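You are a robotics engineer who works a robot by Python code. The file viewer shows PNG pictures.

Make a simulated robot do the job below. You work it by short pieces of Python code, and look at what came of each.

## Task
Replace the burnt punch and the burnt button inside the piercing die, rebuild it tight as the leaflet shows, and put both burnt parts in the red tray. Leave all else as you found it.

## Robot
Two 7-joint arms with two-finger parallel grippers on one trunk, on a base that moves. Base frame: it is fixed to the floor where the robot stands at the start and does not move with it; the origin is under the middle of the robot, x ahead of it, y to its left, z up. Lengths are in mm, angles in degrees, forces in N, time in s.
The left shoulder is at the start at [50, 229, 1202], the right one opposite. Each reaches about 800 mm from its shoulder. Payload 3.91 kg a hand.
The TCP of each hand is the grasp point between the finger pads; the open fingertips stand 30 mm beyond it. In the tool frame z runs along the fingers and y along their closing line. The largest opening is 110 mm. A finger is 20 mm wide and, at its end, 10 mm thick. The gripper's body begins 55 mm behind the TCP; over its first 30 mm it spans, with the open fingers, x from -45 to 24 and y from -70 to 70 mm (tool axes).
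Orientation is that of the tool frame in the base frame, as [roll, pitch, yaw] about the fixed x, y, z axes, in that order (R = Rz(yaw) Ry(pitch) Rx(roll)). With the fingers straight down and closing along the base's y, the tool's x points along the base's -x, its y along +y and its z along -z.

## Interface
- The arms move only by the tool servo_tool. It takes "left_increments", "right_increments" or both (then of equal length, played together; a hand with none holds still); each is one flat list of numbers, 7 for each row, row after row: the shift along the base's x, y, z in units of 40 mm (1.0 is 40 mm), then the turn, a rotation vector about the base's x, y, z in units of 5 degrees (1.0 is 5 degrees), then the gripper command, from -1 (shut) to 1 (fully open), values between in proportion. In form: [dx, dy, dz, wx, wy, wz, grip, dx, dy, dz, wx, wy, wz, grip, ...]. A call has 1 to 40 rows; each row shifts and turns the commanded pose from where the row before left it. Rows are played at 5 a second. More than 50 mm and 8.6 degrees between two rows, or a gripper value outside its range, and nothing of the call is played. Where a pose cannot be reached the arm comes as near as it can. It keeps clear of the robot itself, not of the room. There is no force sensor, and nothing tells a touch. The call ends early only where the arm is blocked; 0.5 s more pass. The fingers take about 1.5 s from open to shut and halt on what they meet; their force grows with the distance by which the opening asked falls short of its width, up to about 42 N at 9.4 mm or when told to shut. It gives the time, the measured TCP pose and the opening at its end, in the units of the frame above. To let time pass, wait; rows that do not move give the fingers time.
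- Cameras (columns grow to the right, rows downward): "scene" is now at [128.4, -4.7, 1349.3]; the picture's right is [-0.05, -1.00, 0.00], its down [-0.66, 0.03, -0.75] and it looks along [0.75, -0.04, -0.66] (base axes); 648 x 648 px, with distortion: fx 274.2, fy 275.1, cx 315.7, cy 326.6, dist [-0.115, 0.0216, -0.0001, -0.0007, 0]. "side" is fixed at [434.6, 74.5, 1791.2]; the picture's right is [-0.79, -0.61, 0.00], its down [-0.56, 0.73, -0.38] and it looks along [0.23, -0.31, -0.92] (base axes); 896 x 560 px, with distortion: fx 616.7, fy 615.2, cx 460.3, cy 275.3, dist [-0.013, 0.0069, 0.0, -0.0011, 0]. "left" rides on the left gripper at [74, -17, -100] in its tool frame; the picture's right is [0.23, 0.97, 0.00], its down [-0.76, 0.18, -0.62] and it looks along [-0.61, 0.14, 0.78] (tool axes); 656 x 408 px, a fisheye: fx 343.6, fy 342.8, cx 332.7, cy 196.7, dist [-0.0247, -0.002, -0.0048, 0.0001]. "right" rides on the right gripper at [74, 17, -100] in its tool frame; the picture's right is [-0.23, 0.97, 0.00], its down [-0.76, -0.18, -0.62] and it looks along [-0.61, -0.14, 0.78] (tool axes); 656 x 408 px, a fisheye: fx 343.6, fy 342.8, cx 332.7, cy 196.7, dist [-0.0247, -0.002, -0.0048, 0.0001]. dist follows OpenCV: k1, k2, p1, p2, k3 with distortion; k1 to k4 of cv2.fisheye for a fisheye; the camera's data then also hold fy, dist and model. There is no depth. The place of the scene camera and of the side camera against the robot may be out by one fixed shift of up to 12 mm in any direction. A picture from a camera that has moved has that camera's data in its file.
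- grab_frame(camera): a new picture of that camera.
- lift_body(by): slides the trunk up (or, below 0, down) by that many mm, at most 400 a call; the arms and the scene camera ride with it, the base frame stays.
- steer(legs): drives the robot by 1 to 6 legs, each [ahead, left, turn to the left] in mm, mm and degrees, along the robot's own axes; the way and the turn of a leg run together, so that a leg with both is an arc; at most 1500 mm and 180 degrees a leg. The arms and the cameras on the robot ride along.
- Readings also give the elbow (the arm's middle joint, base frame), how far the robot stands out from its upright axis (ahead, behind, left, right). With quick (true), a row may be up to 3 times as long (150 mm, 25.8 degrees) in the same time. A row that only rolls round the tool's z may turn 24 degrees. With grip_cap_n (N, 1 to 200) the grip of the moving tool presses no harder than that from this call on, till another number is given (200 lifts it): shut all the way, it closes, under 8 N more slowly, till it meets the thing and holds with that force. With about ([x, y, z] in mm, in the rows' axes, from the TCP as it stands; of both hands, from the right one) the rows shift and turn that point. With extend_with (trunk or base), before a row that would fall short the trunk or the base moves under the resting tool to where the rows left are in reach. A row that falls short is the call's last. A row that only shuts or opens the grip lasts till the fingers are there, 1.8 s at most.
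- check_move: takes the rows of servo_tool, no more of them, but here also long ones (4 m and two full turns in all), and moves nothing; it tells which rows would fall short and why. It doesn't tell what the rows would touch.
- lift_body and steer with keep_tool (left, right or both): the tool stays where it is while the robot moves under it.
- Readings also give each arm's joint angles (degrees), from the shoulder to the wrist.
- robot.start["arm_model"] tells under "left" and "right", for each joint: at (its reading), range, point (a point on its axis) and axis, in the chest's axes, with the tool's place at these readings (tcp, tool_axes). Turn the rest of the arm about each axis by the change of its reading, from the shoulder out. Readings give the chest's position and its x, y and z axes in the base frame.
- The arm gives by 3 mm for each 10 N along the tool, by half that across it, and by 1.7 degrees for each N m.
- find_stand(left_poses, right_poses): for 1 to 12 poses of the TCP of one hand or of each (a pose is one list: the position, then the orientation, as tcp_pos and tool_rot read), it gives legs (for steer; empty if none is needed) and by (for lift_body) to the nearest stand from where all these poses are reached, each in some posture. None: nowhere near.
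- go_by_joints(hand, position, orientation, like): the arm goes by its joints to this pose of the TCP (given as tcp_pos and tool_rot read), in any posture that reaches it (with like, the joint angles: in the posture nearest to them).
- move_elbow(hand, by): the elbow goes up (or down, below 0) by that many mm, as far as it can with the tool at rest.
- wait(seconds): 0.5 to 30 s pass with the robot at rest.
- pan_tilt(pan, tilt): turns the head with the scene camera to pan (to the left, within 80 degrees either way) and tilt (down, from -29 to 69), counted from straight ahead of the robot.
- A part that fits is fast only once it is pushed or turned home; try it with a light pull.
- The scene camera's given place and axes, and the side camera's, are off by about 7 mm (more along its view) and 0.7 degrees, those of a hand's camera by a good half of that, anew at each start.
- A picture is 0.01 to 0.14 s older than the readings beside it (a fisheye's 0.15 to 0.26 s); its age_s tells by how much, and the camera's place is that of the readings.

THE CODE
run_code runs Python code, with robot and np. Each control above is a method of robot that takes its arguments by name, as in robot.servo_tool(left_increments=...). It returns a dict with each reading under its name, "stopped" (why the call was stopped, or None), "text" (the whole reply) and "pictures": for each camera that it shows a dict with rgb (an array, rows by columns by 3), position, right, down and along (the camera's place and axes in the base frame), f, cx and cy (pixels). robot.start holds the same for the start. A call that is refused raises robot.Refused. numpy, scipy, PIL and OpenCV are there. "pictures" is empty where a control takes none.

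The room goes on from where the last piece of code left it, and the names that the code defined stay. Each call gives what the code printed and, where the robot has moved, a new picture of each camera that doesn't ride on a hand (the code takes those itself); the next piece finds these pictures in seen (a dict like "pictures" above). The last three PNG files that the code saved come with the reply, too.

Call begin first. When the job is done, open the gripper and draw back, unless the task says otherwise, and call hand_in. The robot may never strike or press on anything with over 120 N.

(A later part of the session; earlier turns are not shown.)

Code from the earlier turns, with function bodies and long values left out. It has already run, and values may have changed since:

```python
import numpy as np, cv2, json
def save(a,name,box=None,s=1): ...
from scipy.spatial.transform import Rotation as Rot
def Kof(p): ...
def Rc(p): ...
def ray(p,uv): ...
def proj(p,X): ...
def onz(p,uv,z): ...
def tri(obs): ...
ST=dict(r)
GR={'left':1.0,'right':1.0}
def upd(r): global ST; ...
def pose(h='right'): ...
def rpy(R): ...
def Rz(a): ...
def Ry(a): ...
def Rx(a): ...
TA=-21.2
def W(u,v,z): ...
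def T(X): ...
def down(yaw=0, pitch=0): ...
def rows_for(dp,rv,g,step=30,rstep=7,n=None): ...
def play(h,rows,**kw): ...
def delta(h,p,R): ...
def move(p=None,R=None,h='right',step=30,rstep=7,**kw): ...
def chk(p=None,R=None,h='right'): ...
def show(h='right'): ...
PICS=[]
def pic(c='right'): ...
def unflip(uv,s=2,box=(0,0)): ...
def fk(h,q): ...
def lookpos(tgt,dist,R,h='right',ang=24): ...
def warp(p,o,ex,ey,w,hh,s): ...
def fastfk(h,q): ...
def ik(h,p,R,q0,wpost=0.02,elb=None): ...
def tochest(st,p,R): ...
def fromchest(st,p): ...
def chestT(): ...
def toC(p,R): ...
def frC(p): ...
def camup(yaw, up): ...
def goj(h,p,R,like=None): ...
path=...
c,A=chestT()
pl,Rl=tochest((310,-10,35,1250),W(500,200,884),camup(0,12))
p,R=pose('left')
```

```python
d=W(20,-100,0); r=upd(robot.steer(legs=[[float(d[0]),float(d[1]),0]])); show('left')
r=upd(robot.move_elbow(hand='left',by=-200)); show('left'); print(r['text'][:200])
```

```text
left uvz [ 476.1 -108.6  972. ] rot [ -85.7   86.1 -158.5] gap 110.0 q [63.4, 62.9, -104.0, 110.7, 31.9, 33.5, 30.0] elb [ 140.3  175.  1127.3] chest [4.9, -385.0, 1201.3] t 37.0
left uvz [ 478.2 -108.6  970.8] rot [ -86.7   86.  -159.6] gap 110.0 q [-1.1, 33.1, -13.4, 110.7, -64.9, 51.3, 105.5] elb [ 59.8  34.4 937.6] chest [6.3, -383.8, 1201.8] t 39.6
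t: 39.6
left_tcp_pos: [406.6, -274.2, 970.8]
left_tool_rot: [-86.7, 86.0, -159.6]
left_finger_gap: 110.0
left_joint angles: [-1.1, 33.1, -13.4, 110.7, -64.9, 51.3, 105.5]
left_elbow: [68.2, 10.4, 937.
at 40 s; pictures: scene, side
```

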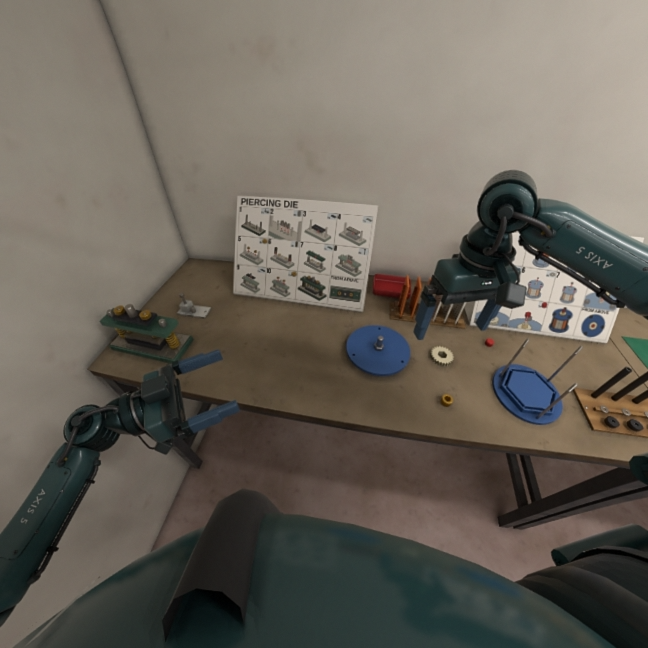

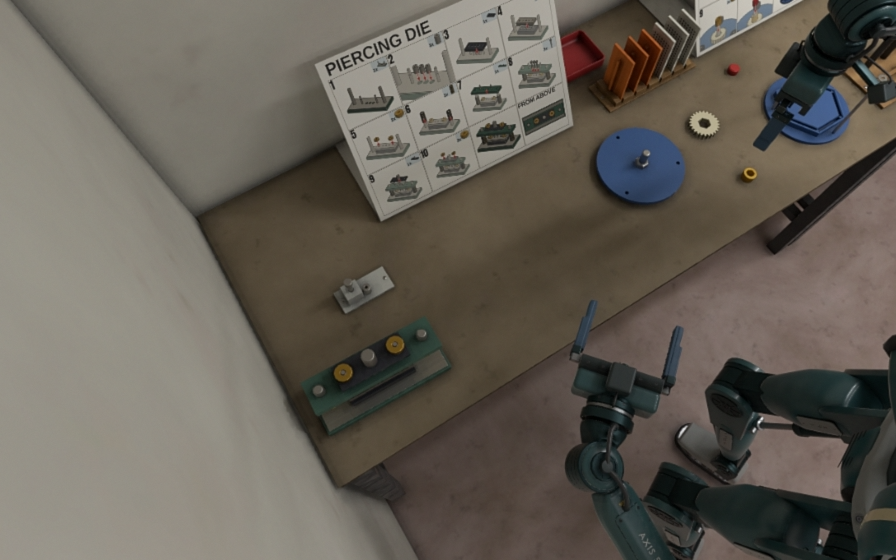

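```python
upd(robot.lift_body(by=45)); show('left')
st=(310,-30,33,1247)
c,A=chestT()
pl,Rl=tochest(st,W(485,205,870),camup(-5,12))
q,e,pts=ik('left',pl,Rl,np.array([-38,10,-11,99,-37,48,-150.])); print(q,e,pts[3],pts[5],T(fromchest(st,pts[3])))
q0=np.array(ST['left_joint angles'])
for s in (0.25,0.5,0.75,1):
    pp,RR,pts=fk('left',q0+(q-q0)*s); print('tcpC',pp,'tcpT',T(frC(pp)),'elbT',T(frC(pts[3])),'wrC',pts[5])
try:
    goj('left',frC(pl),A@Rl,q); show('left')
except robot.Refused as e: print(e)
print(ST['stands out'])
```

```text
left uvz [ 477.2 -109.  1015.9] rot [ -86.3   86.2 -159.3] gap 110.0 q [-1.1, 33.3, -13.5, 111.0, -64.9, 51.1, 105.7] elb [ 62.7  34.4 982.9] chest [5.7, -383.4, 1245.2] t 40.7
[ -37.3    8.2   -9.6   99.7  -34.5   47.4 -148.7] 9.938815794779718e-05 [-120.4  269.9 -256.4] [ 128.3  216.2 -416.5] [ 62.  130.8 990.6]
tcpC [ 374.5  100.3 -264.6] tcpT [ 456.2 -125.7  980.5] elbT [ 29.5  -7.2 968. ] wrC [ 306.7  275.9 -290.1]
tcpC [ 346.9   96.9 -300.5] tcpT [ 431.8 -138.9  944.6] elbT [ -3.5 -53.3 963.7] wrC [ 256.9  258.7 -343.1]
tcpC [ 314.6   97.8 -338.1] tcpT [ 401.3 -149.8  907.1] elbT [ -36.3 -100.6  970.7] wrC [ 196.6  238.8 -386. ]
tcpC [ 274.8  101.8 -377. ] tcpT [ 362.7 -160.6  868.1] elbT [ -66.5 -147.8  988.8] wrC [ 128.3  216.2 -416.5]
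left uvz [ 363.4 -160.5  869. ] rot [  0.2 -77.9 142.1] gap 110.0 q [-37.3, 7.5, -9.0, 99.4, -35.4, 48.0, -148.2] elb [ -65.1 -152.3  989. ] chest [5.8, -383.3, 1246.5] t 46.1
[448.0, 295.0, 320.0, 573.0]
at 46 s; pictures: scene, side
```

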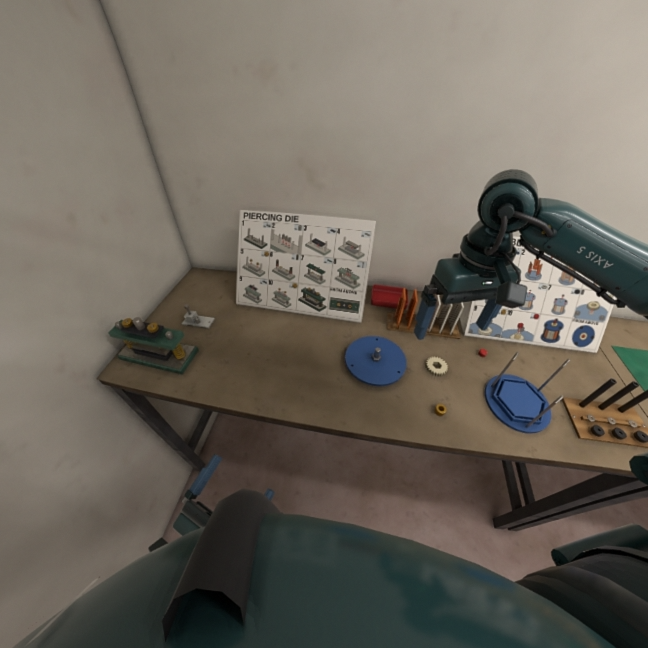

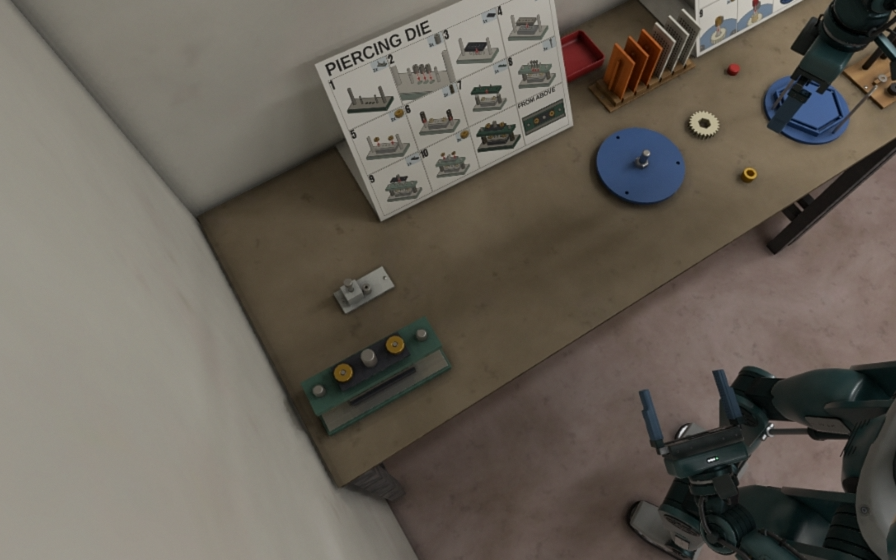

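```python
def drive_to(u,v,hd):
    x,y,a=ST['robot x, y, heading']; tgt=W(u,v,0)
    da=(TA+hd)-a
    d=Rz(-(TA+hd))@(tgt-np.array([x,y,0]))
    legs=([[0,0,float(da)]] if abs(da)>0.8 else [])+[[float(d[0]),float(d[1]),0]]
    r=upd(robot.steer(legs=legs)); x,y,a=r['robot x, y, heading']; print('at',T([x,y,0]),a-TA)
drive_to(270,-50,33); show(); show('left')
upd(robot.pan_tilt(pan=0,tilt=48))
g=pic('left'); save(g,'a.png',s=2)
```

```text
at [272.6 -53.2   0. ] 33.7
right uvz [ 766.4  -85.4 1095.4] rot [ 180.     0.1 -168.2] gap 110.1 q [72.4, 65.3, -61.1, 115.5, -91.1, 104.7, -131.6] elb [ 703.  -369.3 1210.7] chest [230.5, -147.1, 1246.4] t 49.2
left uvz [441.  182.3 868. ] rot [  0.4 -77.8 153.8] gap 110.0 q [-37.3, 7.6, -9.0, 99.4, -35.4, 48.1, -148.1] elb [ 20.7 102.9 989.1] chest [230.5, -147.1, 1246.4] t 49.2
at 50 s; pictures: scene, side, a.png
```

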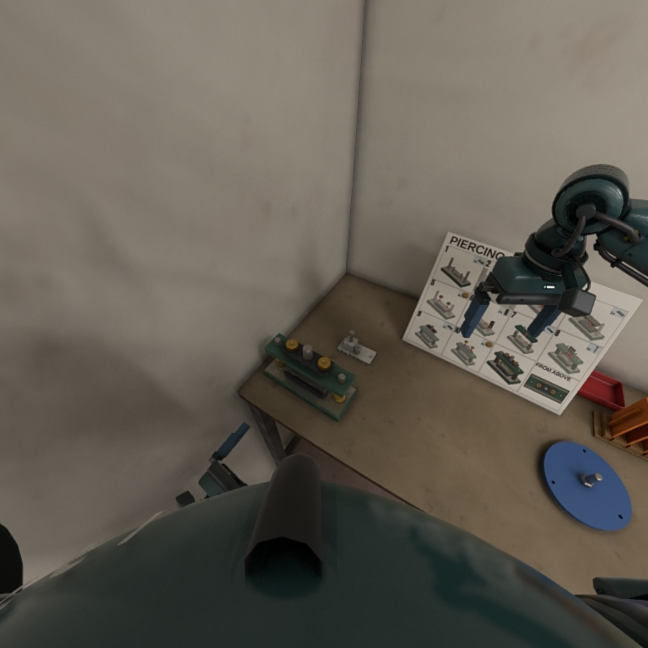

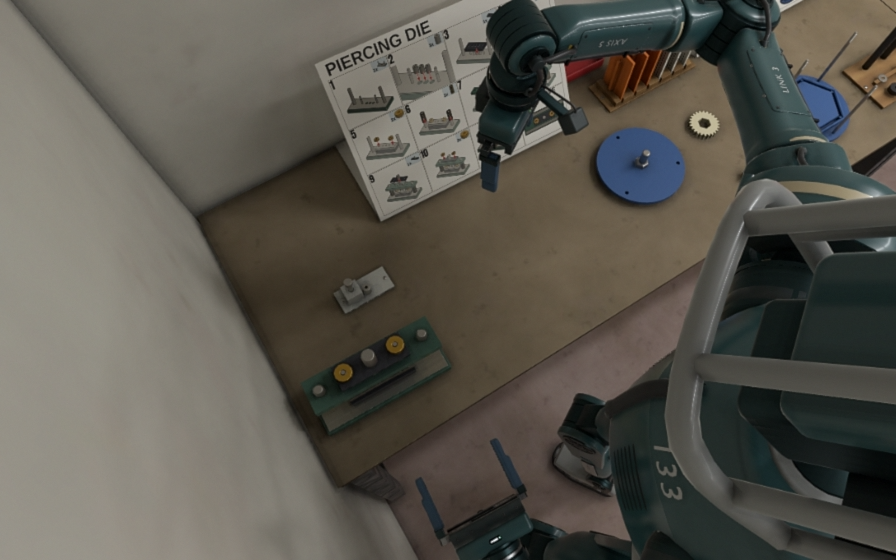

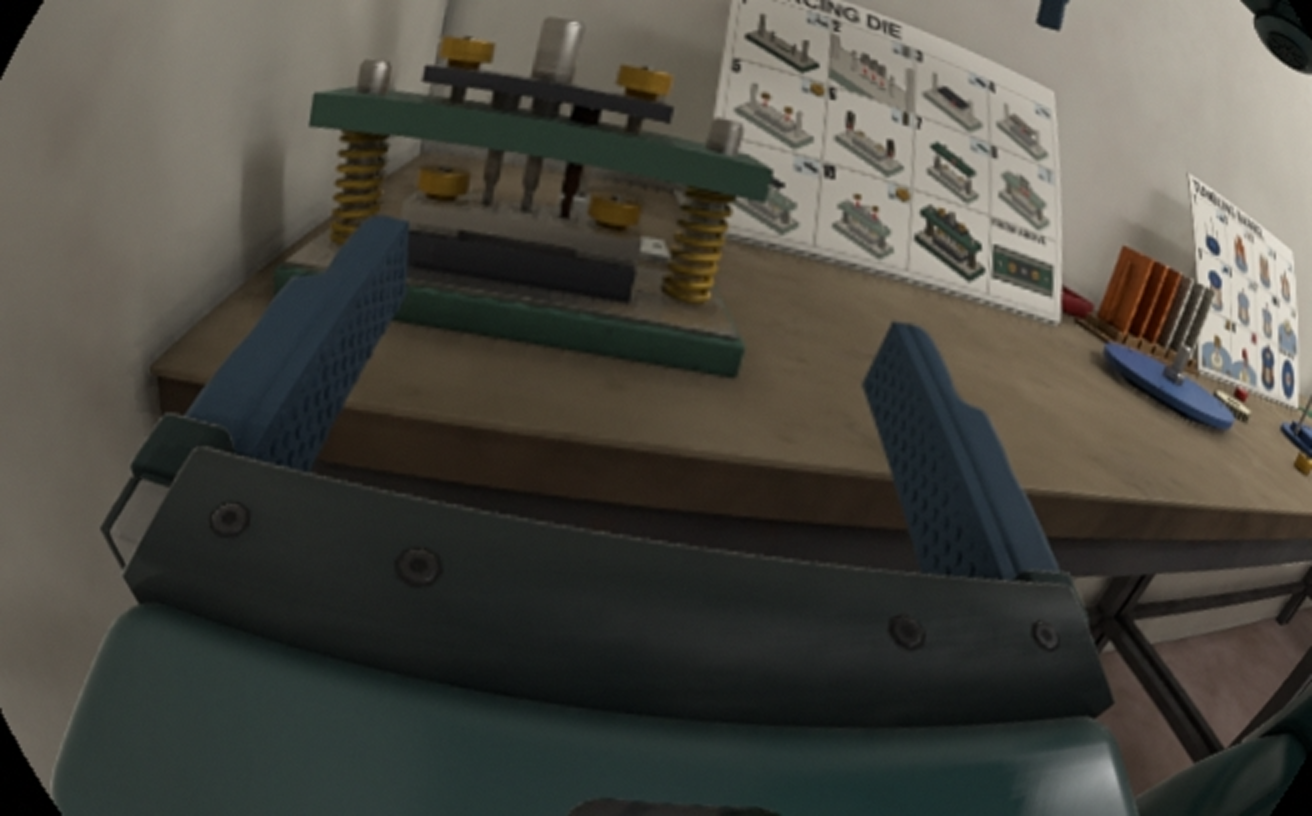

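```python
drive_to(308,-30,33.7); show(); show('left')
def goj_near(h,p,R,extra=None):
    pc,Rc_=toC(p,R); q0=np.array(ST[h+'_joint angles'])
    q,e,pts=ik(h,pc,Rc_,q0 if extra is None else np.array(extra,float))
    print('plan',q.round(0),round(e,1),'elb',T(frC(pts[3])))
    return goj(h,p,R,q)
try:
    goj_near('left',W(485,218,880),camup(0,20)); show('left')
except robot.Refused as e: print(e)
g=pic('left'); save(g,'a.png',s=2)
```

```text
STOPPED: stopped in leg 1: the robot was blocked (the scanner: something stands in the base's way); the commanded pose is now the measured one
at [294.4 -39.6   0. ] 33.4
right uvz [ 792.5  -68.5 1096.6] rot [-179.9    0.  -168.2] gap 110.1 q [72.4, 65.4, -61.1, 115.5, -91.1, 104.7, -131.6] elb [ 729.2 -353.9 1211.9] chest [262.0, -140.2, 1245.5] t 53.2
left uvz [468.4 200.4 868.9] rot [  0.6 -77.9 153.6] gap 110.0 q [-37.3, 7.5, -9.0, 99.4, -35.4, 48.1, -148.1] elb [ 45.8 121.3 990. ] chest [262.0, -140.2, 1245.5] t 53.2
plan [ -33.    3.   -7.   95.  -32.   54. -152.] 0.0 elb [ 76.9 108.6 975.4]
left uvz [486.  219.1 879.8] rot [  0.1 -70.  158.4] gap 110.0 q [-32.9, 2.6, -6.6, 94.7, -31.9, 54.3, -151.7] elb [ 75.7 108.8 971.9] chest [261.8, -140.1, 1245.5] t 54.1
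at 54 s; pictures: scene, side, a.png
```

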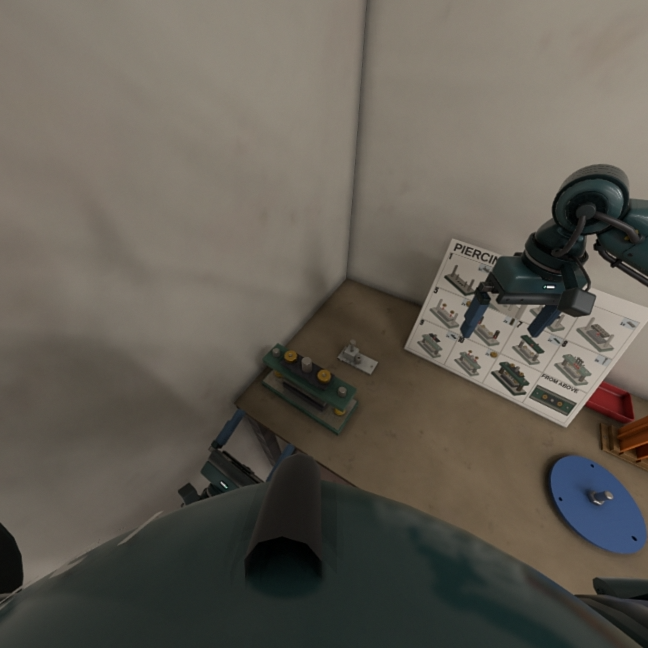

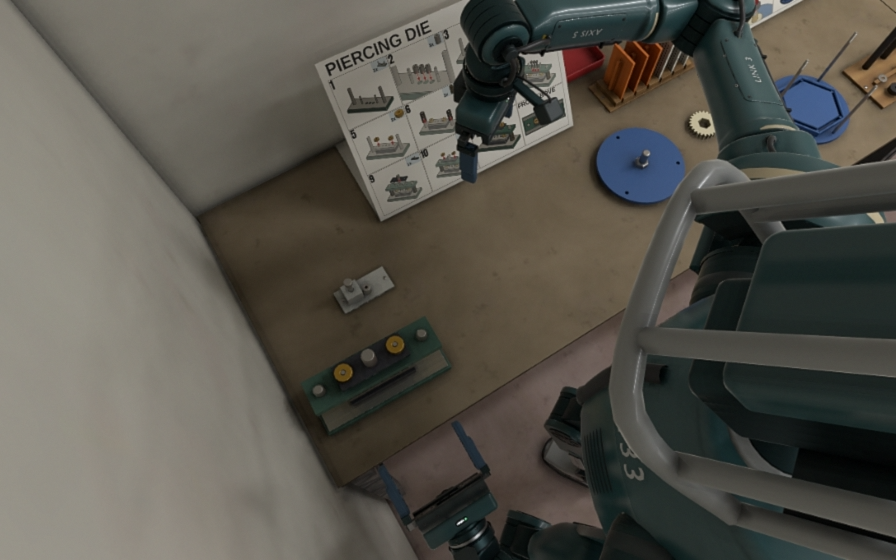

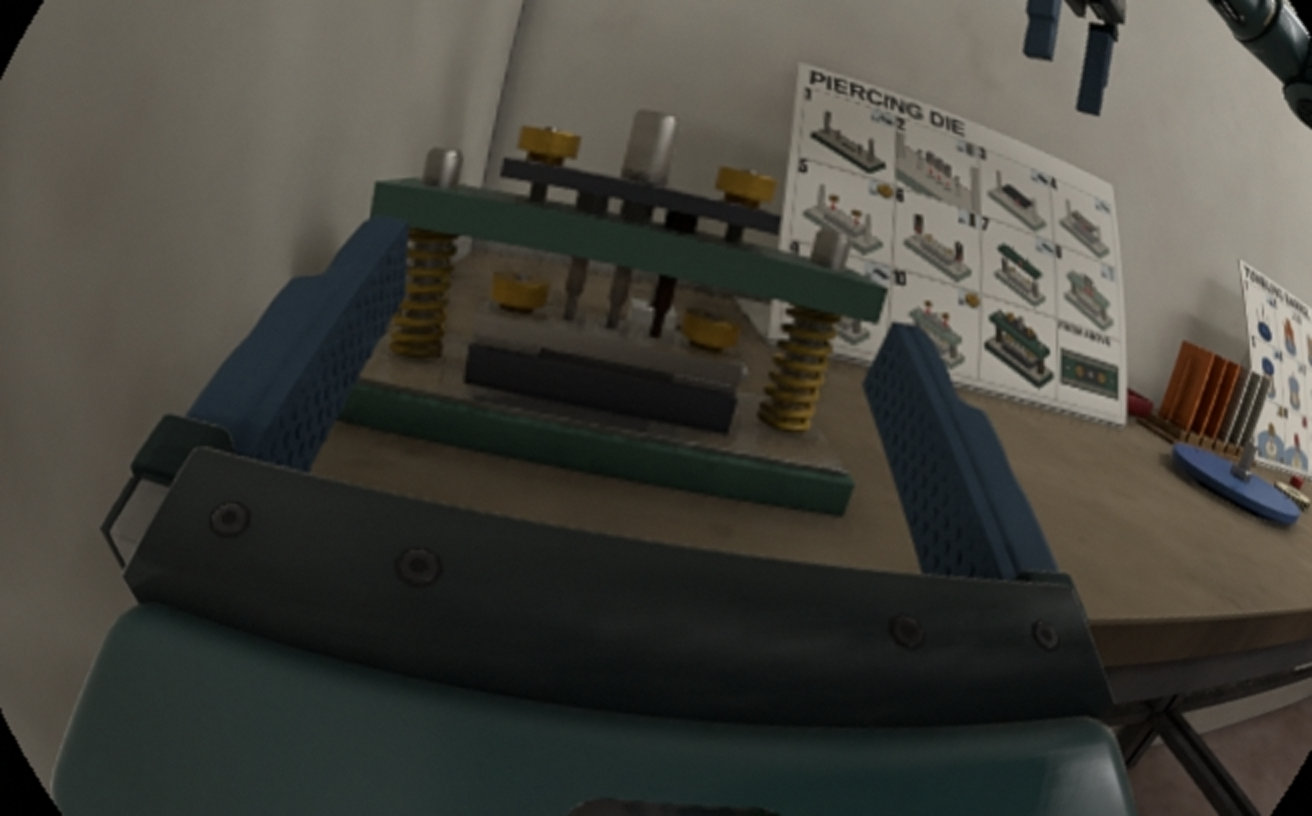

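```python
move(W(680,100,1060),down(20)); show()
views=[]
for yaw,pitch,d,tg in [(0,0,235,(646,215,900)),(45,0,235,(646,215,900)),(90,0,235,(646,215,900)),(135,0,235,(646,200,900)),(-30,0,235,(646,205,900))]:
    R=down(yaw,pitch); p=lookpos(W(*tg),d,R); print(yaw,T(p),chk(p,R))
R=down(0); move(lookpos(W(646,215,900),235,R),R); show(); views.append(pic())
R=down(45); move(lookpos(W(646,215,900),235,R),R); show(); views.append(pic())
R=down(90); move(lookpos(W(646,215,900),235,R),R); show(); views.append(pic())
for i,g in enumerate(views): save(g['rgb'][::-1,::-1].copy(),'abc'[i]+'.png',s=2)
```

```text
right uvz [ 680.6  102.1 1059.8] rot [-180.     0.   178.8] gap 110.1 q [78.6, 32.8, -76.5, 112.1, -96.2, 100.3, -89.1] elb [ 766.9 -181.6 1200.5] chest [260.8, -140.8, 1247.6] t 55.9
0 [ 625.1  226.  1013.2] every row is in reach
45 [ 623.4  208.  1013.2] every row is in reach
90 [ 635.   194.1 1013.2] every row is in reach
135 [ 653.   177.4 1013.2] right hand would fall short: row 12, 13, 14, 15 (row 12: joint 7 at its end (1 is at the shoulder); short by 5.0 mm and 6.0 degrees; another posture of the arm reaches the last pose; with extend_with the robot looks for a place from which the rows are in reach)
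-30 [ 633.4  225.  1013.2] every row is in reach
right uvz [ 625.   226.1 1012.7] rot [-180.     0.   158.6] gap 110.1 q [76.1, 8.2, -81.7, 90.4, -103.7, 96.3, -66.2] elb [ 727.3  -53.8 1175.4] chest [260.9, -140.9, 1247.6] t 57.4
right uvz [ 622.   205.7 1013.5] rot [ 179.9    0.2 -156. ] gap 110.1 q [78.4, 12.0, -84.7, 95.7, -101.1, 93.8, -109.1] elb [ 738.9  -70.7 1185.6] chest [260.9, -140.9, 1247.6] t 59.2
right uvz [ 636.2  194.4 1015. ] rot [ 179.9   -0.2 -111.2] gap 110.1 q [79.7, 14.7, -85.9, 96.9, -99.5, 92.8, -155.0] elb [ 742.7  -82.6 1195. ] chest [261.2, -141.1, 1248.5] t 61.2
at 61 s; pictures: scene, side, a.png, b.png, c.png
```

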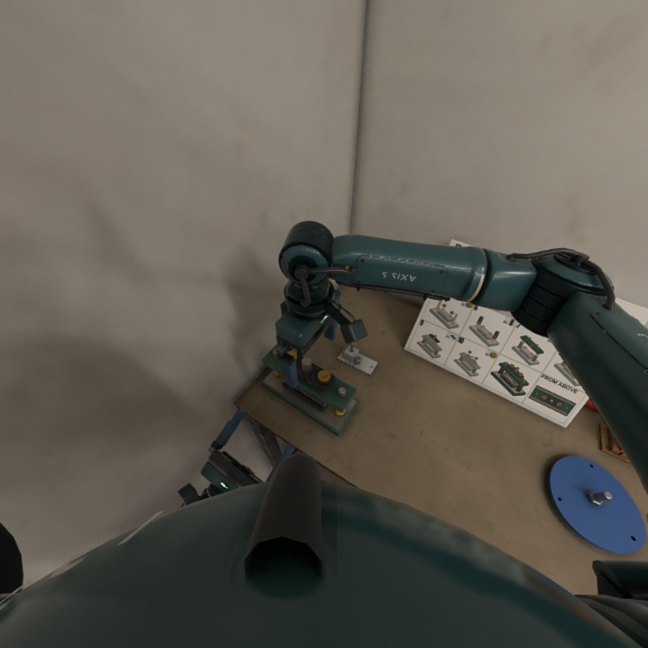

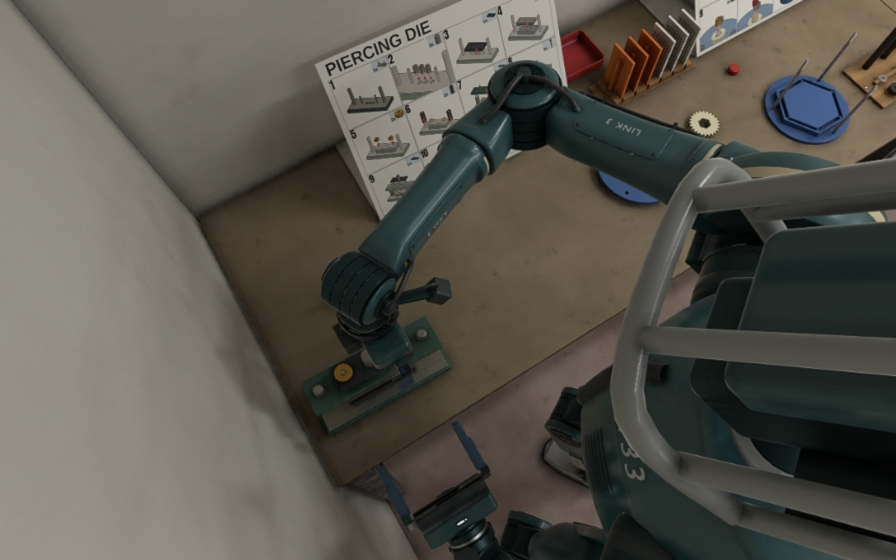

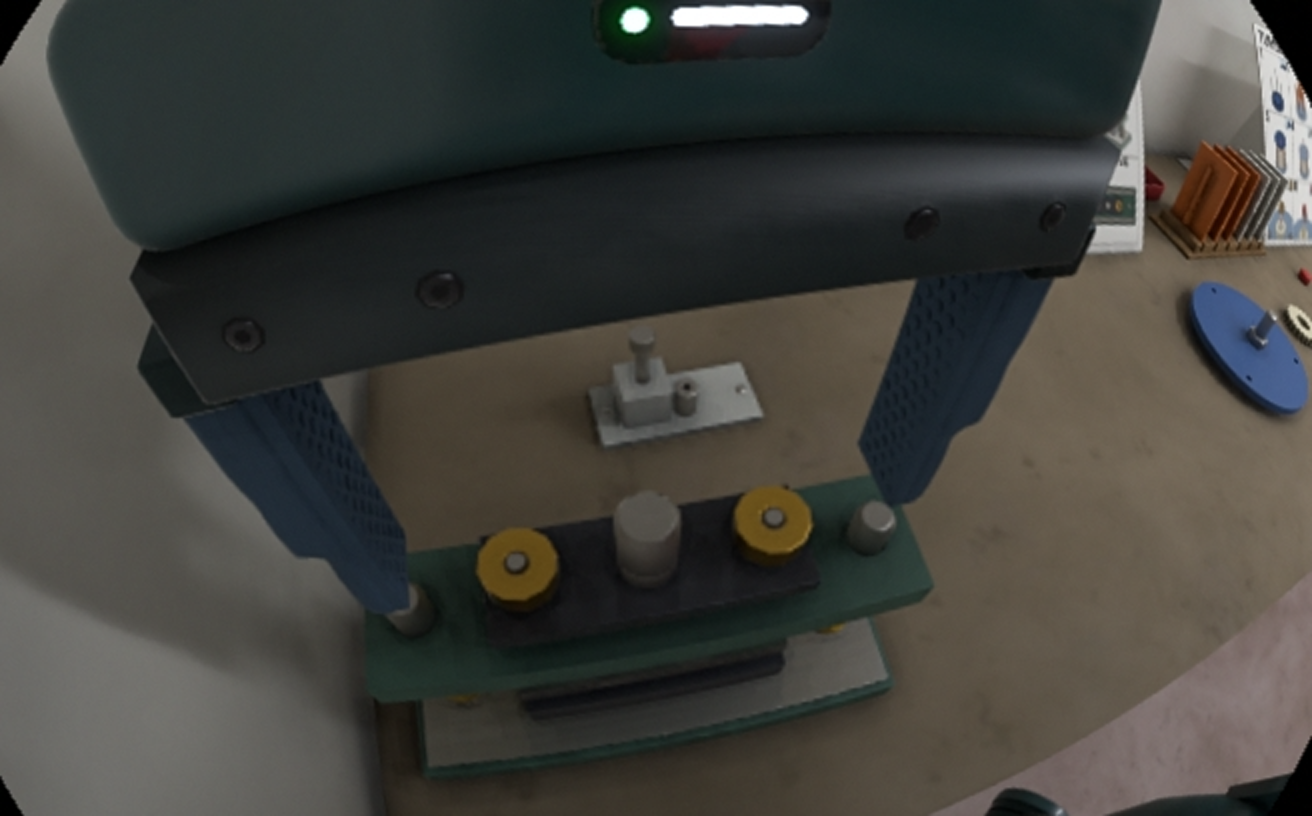

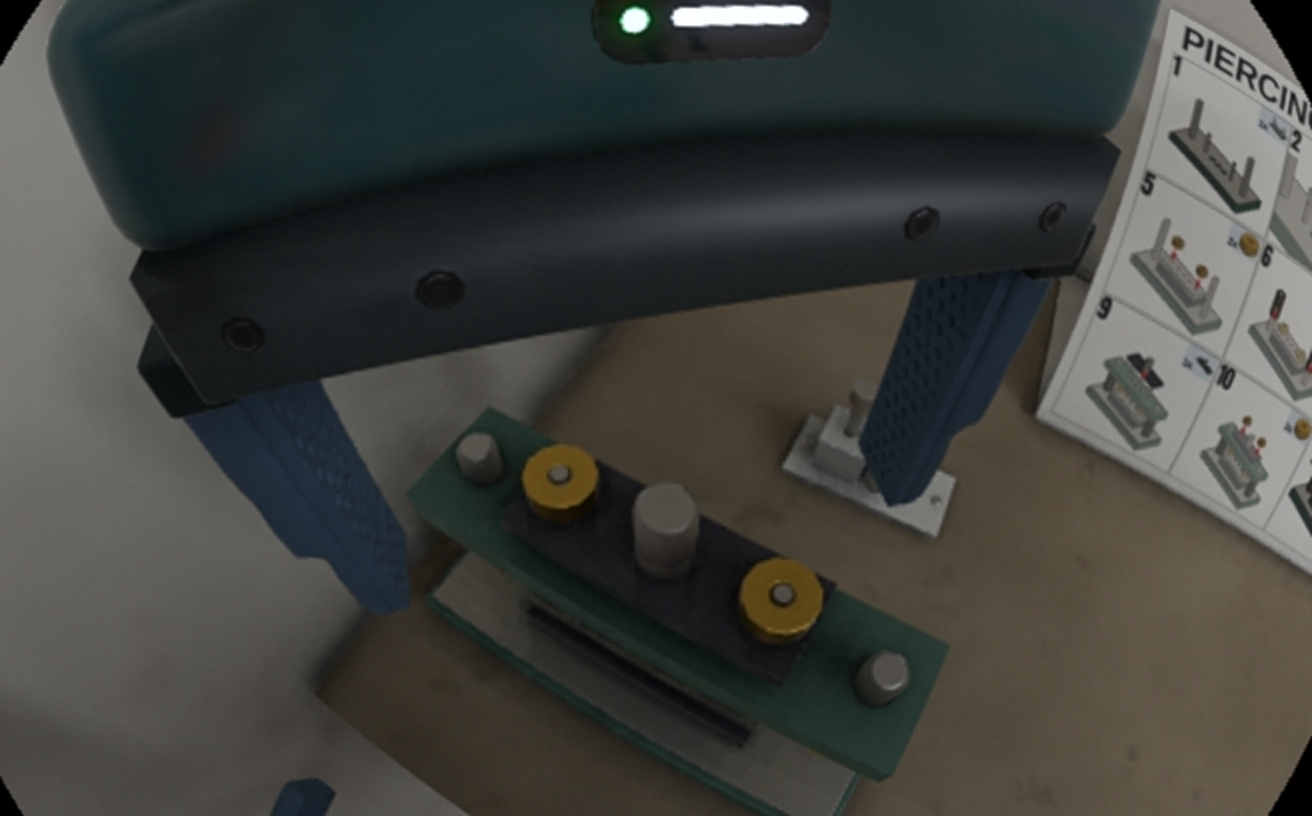

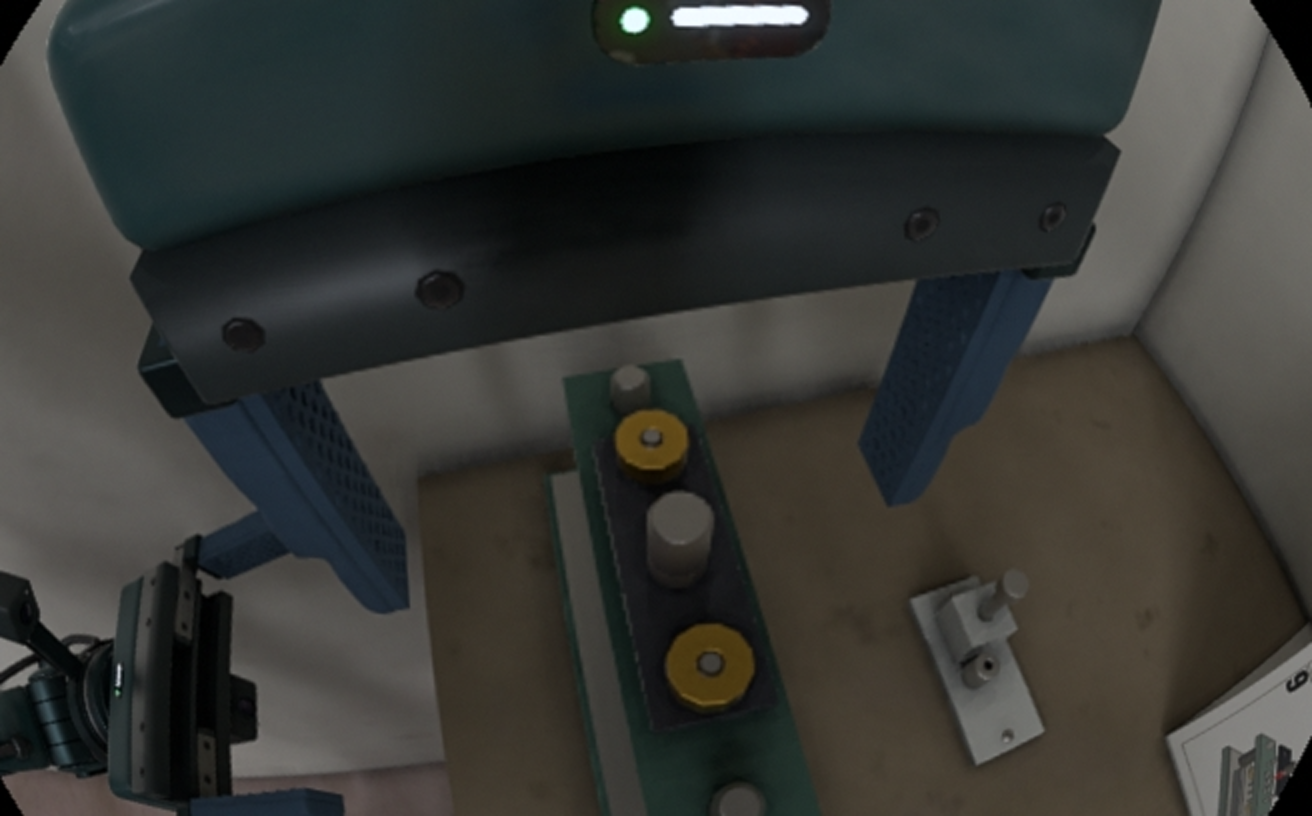

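```python
from scipy import ndimage as ndi
def yellow(rgb):
    a=rgb.astype(float); return (a[...,0]-a[...,2])/(a[...,0]+10)
def studs(g,preds):
    Y=yellow(g['rgb']); out=[]
    for X in preds:
        uv=proj(g,X); d=np.linalg.norm(X-g['position']); rad=14*343/d
        x0,y0=int(uv[0]-2.2*rad),int(uv[1]-2.2*rad); n=int(4.4*rad)
        x0=max(x0,0);y0=max(y0,0)
        sub=Y[y0:y0+n,x0:x0+n]; rgb=g['rgb'][y0:y0+n,x0:x0+n]
        if sub.size==0: out.append(None); continue
        s=6; sub=cv2.resize(sub,None,fx=s,fy=s,interpolation=cv2.INTER_CUBIC)
        m=sub>0.45; holes=ndi.binary_fill_holes(m)&~m
        lab,k=ndi.label(holes)
        if k==0: out.append(None); continue
        ar=ndi.sum(holes,lab,range(1,k+1)); j=np.argmax(ar)+1
        if ar[j-1]<0.3*np.pi*(rad*s*4/14)**2: out.append(None); continue
        B=cv2.resize(rgb[...,2].astype(float),None,fx=s,fy=s,interpolation=cv2.INTER_CUBIC)
        mm=lab==j; thr=0.6*np.percentile(B[mm],80)
        mm=ndi.binary_dilation(mm,iterations=4)&(B>thr)
        l2,k2=ndi.label(mm); a2=ndi.sum(mm,l2,range(1,k2+1)); mm=l2==(np.argmax(a2)+1)
        cy,cx=ndi.center_of_mass(mm)
        out.append(np.array([x0+(cx+.5)/s-.5,y0+(cy+.5)/s-.5]))
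    return out
preds=[W(646,258,921),W(644,174,921)]
S=[studs(g,preds) for g in views]
for k in range(2):
    X,e=tri([(g,s[k]) for g,s in zip(views,S)]); print(T(X),e); preds[k]=X
np.set_printoptions(precision=2,suppress=True)
def rep():
    g=pic(); s=studs(g,preds); p,R=pose()
    print(T(p),np.array(ST['right_tool_rot']),[T(onz(g,x,preds[0][2]))[:2] for x in s],s[0],ST['t'])
rep()
upd(robot.wait(seconds=1)); rep()
upd(robot.wait(seconds=1)); rep()
play('right',[[0,0,0,0,0,0,1]]); rep()
play('right',[[0,0,0,0,0,0,1]]); rep()
for d in [(1,0,0),(1,0,0),(-1,0,0),(-1,0,0),(0,.5,0),(0,.5,0),(0,-1,0),(0,0,-1),(0,0,-1),(0,0,2)]:
    play('right',rows_for(W(*d),np.zeros(3),1)); print(d,end=' '); rep()
```

```text
[653.  260.2 925.1] [0.7 0.9 1.5]
[650.8 176.3 925.4] [1.4 1.4 1.1]
[ 636.15  194.4  1015.  ] [ 179.9   -0.2 -111.2] [array([653.96, 261.68]), array([651.26, 177.42])] [329.6  189.72] 61.2
[ 636.15  194.4  1015.  ] [ 179.9   -0.2 -111.2] [array([653.66, 261.34]), array([651.21, 177.29])] [329.68 189.38] 62.2
[ 636.02  194.46 1015.  ] [ 179.9   -0.2 -111.2] [array([653.58, 261.39]), array([651.12, 177.22])] [329.66 189.48] 63.2
[ 636.02  194.46 1015.  ] [ 179.9   -0.2 -111.2] [array([653.57, 261.3 ]), array([651.11, 177.21])] [329.66 189.36] 63.4
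[ 636.15  194.4  1015.  ] [ 179.9   -0.2 -111.2] [array([653.68, 261.35]), array([651.19, 177.28])] [329.66 189.4 ] 63.7
(1, 0, 0) [ 637.84  194.2  1015.8 ] [ 179.9   -0.2 -111.2] [array([654.62, 260.7 ]), array([652.15, 176.77])] [329.66 189.46] 64.2
(1, 0, 0) [ 638.15  194.22 1014.7 ] [ 179.9   -0.2 -111.1] [array([655.62, 260.14]), array([652.66, 175.2 ])] [330.75 188.56] 64.7
(-1, 0, 0) [ 637.72  195.33 1015.5 ] [ 179.9   -0.1 -111.2] [array([652.6 , 260.62]), array([650.12, 176.68])] [332.57 188.41] 65.1
(-1, 0, 0) [ 635.46  194.24 1014.9 ] [ 179.9   -0.1 -111.2] [array([651.55, 258.75]), array([649.12, 175.28])] [330.76 188.51] 65.6
(0, 0.5, 0) [ 635.5   194.15 1014.9 ] [ 179.9   -0.1 -111.2] [array([652.62, 259.84]), array([650.17, 176.05])] [329.68 190.17] 65.9
(0, 0.5, 0) [ 634.87  194.66 1016.  ] [ 179.9   -0.1 -111.2] [array([651.18, 260.36]), array([648.77, 176.35])] [329.77 190.19] 66.4
(0, -1, 0) [ 636.42  194.83 1014.4 ] [ 179.9   -0.1 -111.2] [array([653.71, 260.93]), array([651.36, 176.74])] [328.92 189.67] 66.8
(0, 0, -1) [ 636.11  194.5  1013.6 ] [ 179.9   -0.1 -111.2] [array([653.21, 259.42]), array([650.72, 175.59])] [329.71 190.15] 67.3
(0, 0, -1) [ 634.59  194.55 1012.8 ] [ 179.9   -0.1 -111.2] [array([652.34, 259.02]), array([650.2 , 176.08])] [329.9  190.53] 67.8
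(0, 0, 2) [ 635.71  194.45 1014.7 ] [ 179.9   -0.1 -111.2] [array([652.93, 261.11]), array([650.61, 176.3 ])] [329.4  192.56] 68.3
at 68 s; pictures: scene, side
```

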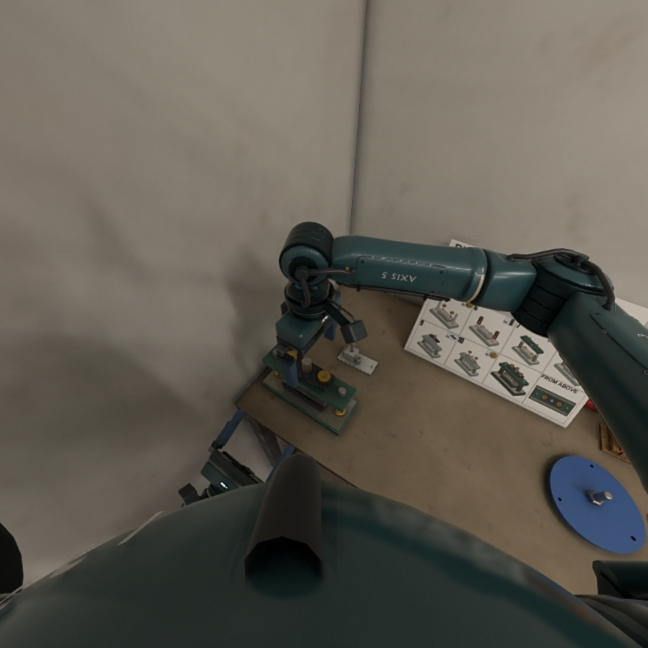

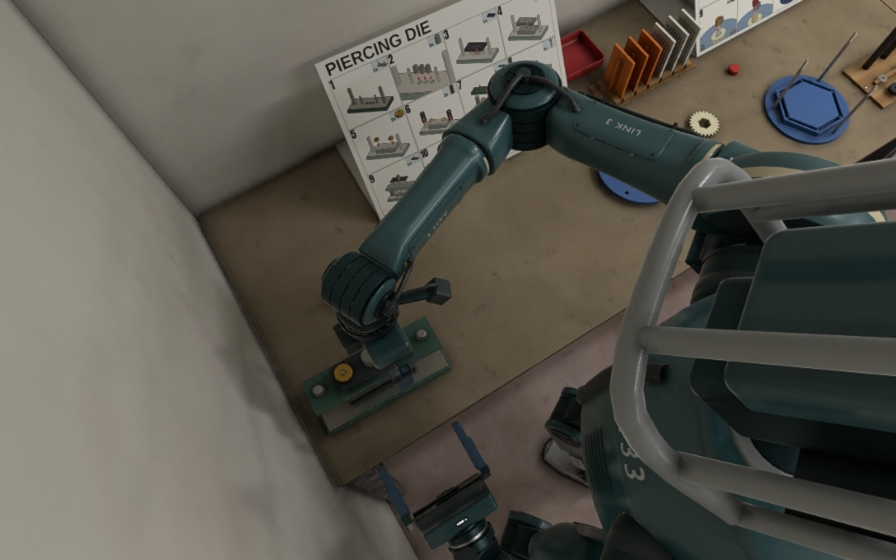

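```python
gref=pic(); 
def rep2():
    g=pic(); s=studs(g,preds); p,R=pose()
    return np.mean([T(onz(gref,x,preds[0][2]))[:2] for x in s],0), T(p)
upd(robot.wait(seconds=1)); b0,_=rep2(); cum=np.zeros(3)
for d in [(1,0,0),(1,0,0),(-1,0,0),(-1,0,0),(0,.5,0),(0,.5,0),(0,-1,0),(.2,0,0),(.2,0,0),(-.4,0,0),(10,0,0),(-10,0,0),(0,10,0),(0,-10,0),(0,0,30),(0,0,-30)]:
    play('right',rows_for(W(*d),np.zeros(3),1)); cum+=d
    upd(robot.wait(seconds=0.5)); b,p=rep2()
    upd(robot.wait(seconds=1.0)); b2,p2=rep2()
    print(cum,'seen',b0-b,b0-b2,'read-cum',p-cum,p2-cum)
```

```text
[1. 0. 0.] seen [0.95 0.96] [0.83 0.92] read-cum [ 636.32  194.43 1013.1 ] [ 636.32  194.43 1013.1 ]
[2. 0. 0.] seen [ 1.22 -0.36] [ 1.27 -0.33] read-cum [ 635.61  195.61 1014.3 ] [ 635.61  195.61 1014.4 ]
[1. 0. 0.] seen [ 1.22 -0.32] [ 1.23 -0.3 ] read-cum [ 636.61  195.61 1014.4 ] [ 636.61  195.61 1014.4 ]
[0. 0. 0.] seen [-0.02 -0.16] [-0.12 -0.02] read-cum [ 636.07  195.45 1013.8 ] [ 636.07  195.45 1013.9 ]
[0.  0.5 0. ] seen [0.22 1.37] [0.16 1.39] read-cum [ 636.57  195.03 1014.5 ] [ 636.48  195.   1014.5 ]
[0. 1. 0.] seen [0.21 1.34] [0.2  1.36] read-cum [ 636.51  194.4  1014.5 ] [ 636.51  194.4  1014.5 ]
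[0. 0. 0.] seen [0.78 0.88] [0.67 0.39] read-cum [ 636.93  195.99 1013.8 ] [ 636.99  196.12 1013.8 ]
[0.2 0.  0. ] seen [0.79 0.66] [0.66 0.43] read-cum [ 636.69  196.09 1013.8 ] [ 636.69  196.09 1013.8 ]
[0.4 0.  0. ] seen [0.69 0.42] [0.68 0.4 ] read-cum [ 636.49  196.09 1013.8 ] [ 636.49  196.09 1013.8 ]
[0. 0. 0.] seen [0.25 1.28] [0.16 1.35] read-cum [ 636.29  194.89 1014.8 ] [ 636.29  194.89 1014.8 ]
[10.  0.  0.] seen [10.5   1.61] [10.43  1.52] read-cum [ 636.88  195.78 1013.7 ] [ 636.92  195.68 1013.7 ]
[0. 0. 0.] seen [-0.06  0.46] [0.11 0.91] read-cum [ 637.62  194.22 1013.9 ] [ 637.62  194.22 1014.  ]
[ 0. 10.  0.] seen [-0.29 10.14] [-0.15  9.97] read-cum [ 635.58  193.62 1014.8 ] [ 635.71  193.56 1014.8 ]
[0. 0. 0.] seen [-0.13  0.57] [-0.22  0.78] read-cum [ 635.39  194.43 1015.7 ] [ 635.35  194.52 1015.8 ]
[ 0.  0. 30.] seen [ 5.37 14.65] [ 5.33 14.66] read-cum [ 637.7   195.11 1016.  ] [ 637.01  194.41 1015.9 ]
[0. 0. 0.] seen [1.3  1.28] [1.3  1.43] read-cum [ 637.6   194.54 1015.6 ] [ 637.73  194.48 1015.7 ]
at 101 s; pictures: scene, side
```

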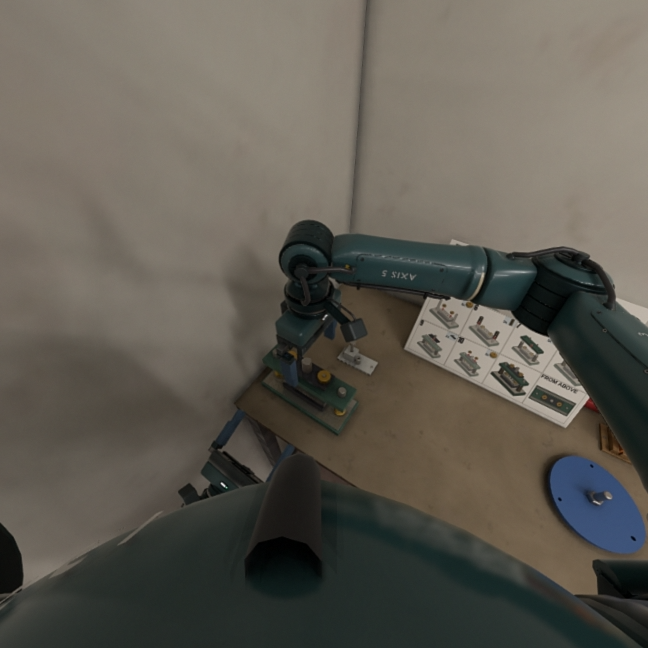

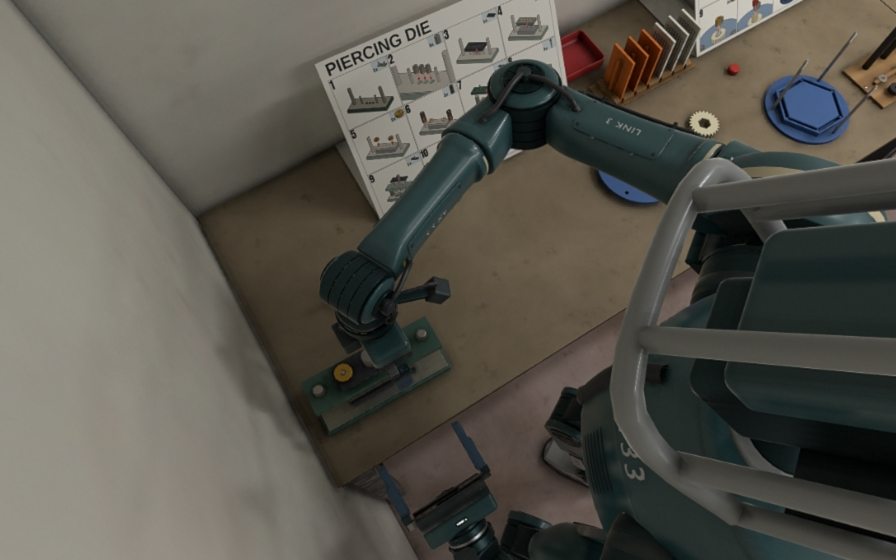

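```python
CMD={'right':[W(636.5,195.0,1014.5),Rot.from_euler('xyz',[179.9,-0.13,-111.2],degrees=True).as_matrix()],'left':list(pose('left'))}
RES=[]
def sync(h='right'):
    CMD[h]=list(pose(h))
def play(h,rows,**kw):
    for i in range(0,len(rows),40):
        chunk=rows[i:i+40]
        r=upd(robot.servo_tool(**{h+'_increments':[float(x) for row in chunk for x in row]},**kw))
        for row in chunk:
            CMD[h][0]=CMD[h][0]+np.array(row[:3])*40
            CMD[h][1]=Rot.from_rotvec(np.array(row[3:6])*5,degrees=True).as_matrix()@CMD[h][1]
        GR[h]=chunk[-1][6]
        p,R=pose(h); e=p-CMD[h][0]; er=Rot.from_matrix(R@CMD[h][1].T).as_rotvec(degrees=True)
        first=r['text'].split('\n')
        extra=[l for l in first if ':' not in l or l.split(':')[0] not in r]
        if extra: print('NOTE',extra)
        if r.get('stopped'):
            print('resync; err was',T(e),er); sync(h); raise RuntimeError('stopped: '+str(r['stopped']))
        if np.linalg.norm(e)>8 or np.linalg.norm(er)>4:
            print('BIG ERR',T(e),er); print(r['text']); raise RuntimeError('big tracking error')
        RES.append((T(CMD[h][0]),T(e),T(er)))
    return r
def delta(h,p,R):
    p0,R0=CMD[h]
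    dp=np.zeros(3) if p is None else np.array(p,float)-p0
    rv=np.zeros(3) if R is None else Rot.from_matrix(R@R0.T).as_rotvec(degrees=True)
    return dp,rv
def settle(s=0.5): upd(robot.wait(seconds=s))
def pic(c='right'):
    g=robot.grab_frame(camera=c)['pictures'][c]
    if c in('left','right'):
        g['tcp'],g['Rt']=pose(c); g['gap']=ST[c+'_finger_gap']; g['cp'],g['cR']=CMD[c][0].copy(),CMD[c][1].copy()
    g['cam']=c; g['id']=len(PICS); PICS.append(g); return g
cal=[]
plan=[(90,0,200,(650,215,915)),(100,15,210,(650,215,915)),(75,-12,210,(650,215,915)),(60,0,290,(650,215,915)),(60,20,210,(650,215,915)),(40,0,190,(650,215,925)),(30,-15,230,(650,215,925)),(15,25,220,(650,215,925)),(0,0,190,(650,215,930)),(0,0,300,(650,215,925)),(0,-15,220,(650,215,925)),(0,15,200,(650,215,925)),(-30,0,210,(650,210,925)),(-55,0,230,(650,200,925)),(-20,0,200,(630,215,925))]
for yaw,pitch,d,tg in plan:
    R=down(yaw,pitch); p=lookpos(W(*tg),d,R)
    low=min((p+R@np.array([sx*10,sy*65,30.]))[2] for sx in(-1,1) for sy in(-1,1))
    if low<962: p=p+np.array([0,0,962-low])
    c=chk(p,R)
    if 'every' not in c: print(yaw,pitch,c); continue
    move(p,R); settle(); g=pic(); cal.append(g); print(yaw,pitch,T(p),RES[-1][1],RES[-1][2],[None if s is None else s.round(1) for s in studs(g,preds)])
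```

```text
90 0 [643.17 208.23 996.41] [ 1.09 -2.1   0.99] [-0.3  0.  -0.1] [array([336.5, 189.1]), array([304.8,  61.1])]
100 15 [647.98 180.27 999.6 ] [-0.12 -0.84  0.3 ] [ 0.07 -0.38  0.1 ] [array([325.6, 176.3]), array([320.1,  73.7])]
75 -12 [ 644.39  225.04 1005.75] [-1.41  0.44 -0.45] [-0.39  0.1  -0.1 ] [array([351.2, 185.5]), array([286.9,  64.3])]
60 0 [ 613.24  186.44 1078.04] [-0.63  0.34  0.46] [-0.19 -0.12  0.  ] [array([354.6, 159.1]), array([285.9,  92.3])]
60 20 [622.5  183.42 996.33] [-1.59 -0.61 -0.23] [ 0.05  0.08 -0.17] [array([366. , 163.5]), array([273.3,  98.4])]
40 0 [644.29 217.56 997.34] [-1.24  0.54  1.16] [-0.19  0.23 -0.3 ] [array([388.5, 151.5]), array([257.4,  89.7])]
30 -15 [ 653.35  228.95 1034.8 ] [-0.26 -0.51  0.9 ] [0.08 0.05 0.17] [array([383.5, 139.6]), array([267. ,  99.8])]
15 25 [ 593.98  209.53 1008.95] [ 0.61 -0.35  0.15] [ 0.   0.  -0.2] [array([391.3, 118.1]), array([263.3, 121.6])]
0 0 [ 647.27  220.64 1002.34] [-1.07 -1.53  1.16] [-0.   0.   0.2] [array([401.6, 101.5]), array([259.4, 127.8])]
0 0 [ 602.85  233.74 1097.11] [-0.92 -0.06  1.59] [-0.  -0.   0.2] [array([374.2, 109.5]), array([280.9, 126.9])]
0 -15 [ 661.43  224.21 1025.  ] [-0.3 -2.1 -0.4] [ 0.1  -0.2   0.47] [array([393.6, 104.7]), array([267.3, 128.3])]
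0 15 [ 622.39  221.83 1001.88] [ 0.27 -1.77  2.52] [0.19 0.   0.15] [array([397.6, 105. ]), array([259.9, 131.5])]
-30 0 [ 644.65  222.35 1015.48] [-1.71  1.29  0.22] [-0.21  0.24  0.2 ] [array([388. ,  68.3]), array([285.4, 149.8])]
-55 0 [ 647.69  221.44 1033.62] [-0.23 -0.87  0.58] [-0.09  0.3  -0.1 ] [array([363.3,  36.8]), array([311.6, 144.4])]
-20 0 [ 625.98  223.73 1006.41] [-0.28  0.4  -0.51] [-0.28  0.1   0.3 ] [array([408. , 110.3]), array([290.5, 171.2])]
at 127 s; pictures: scene, side
```

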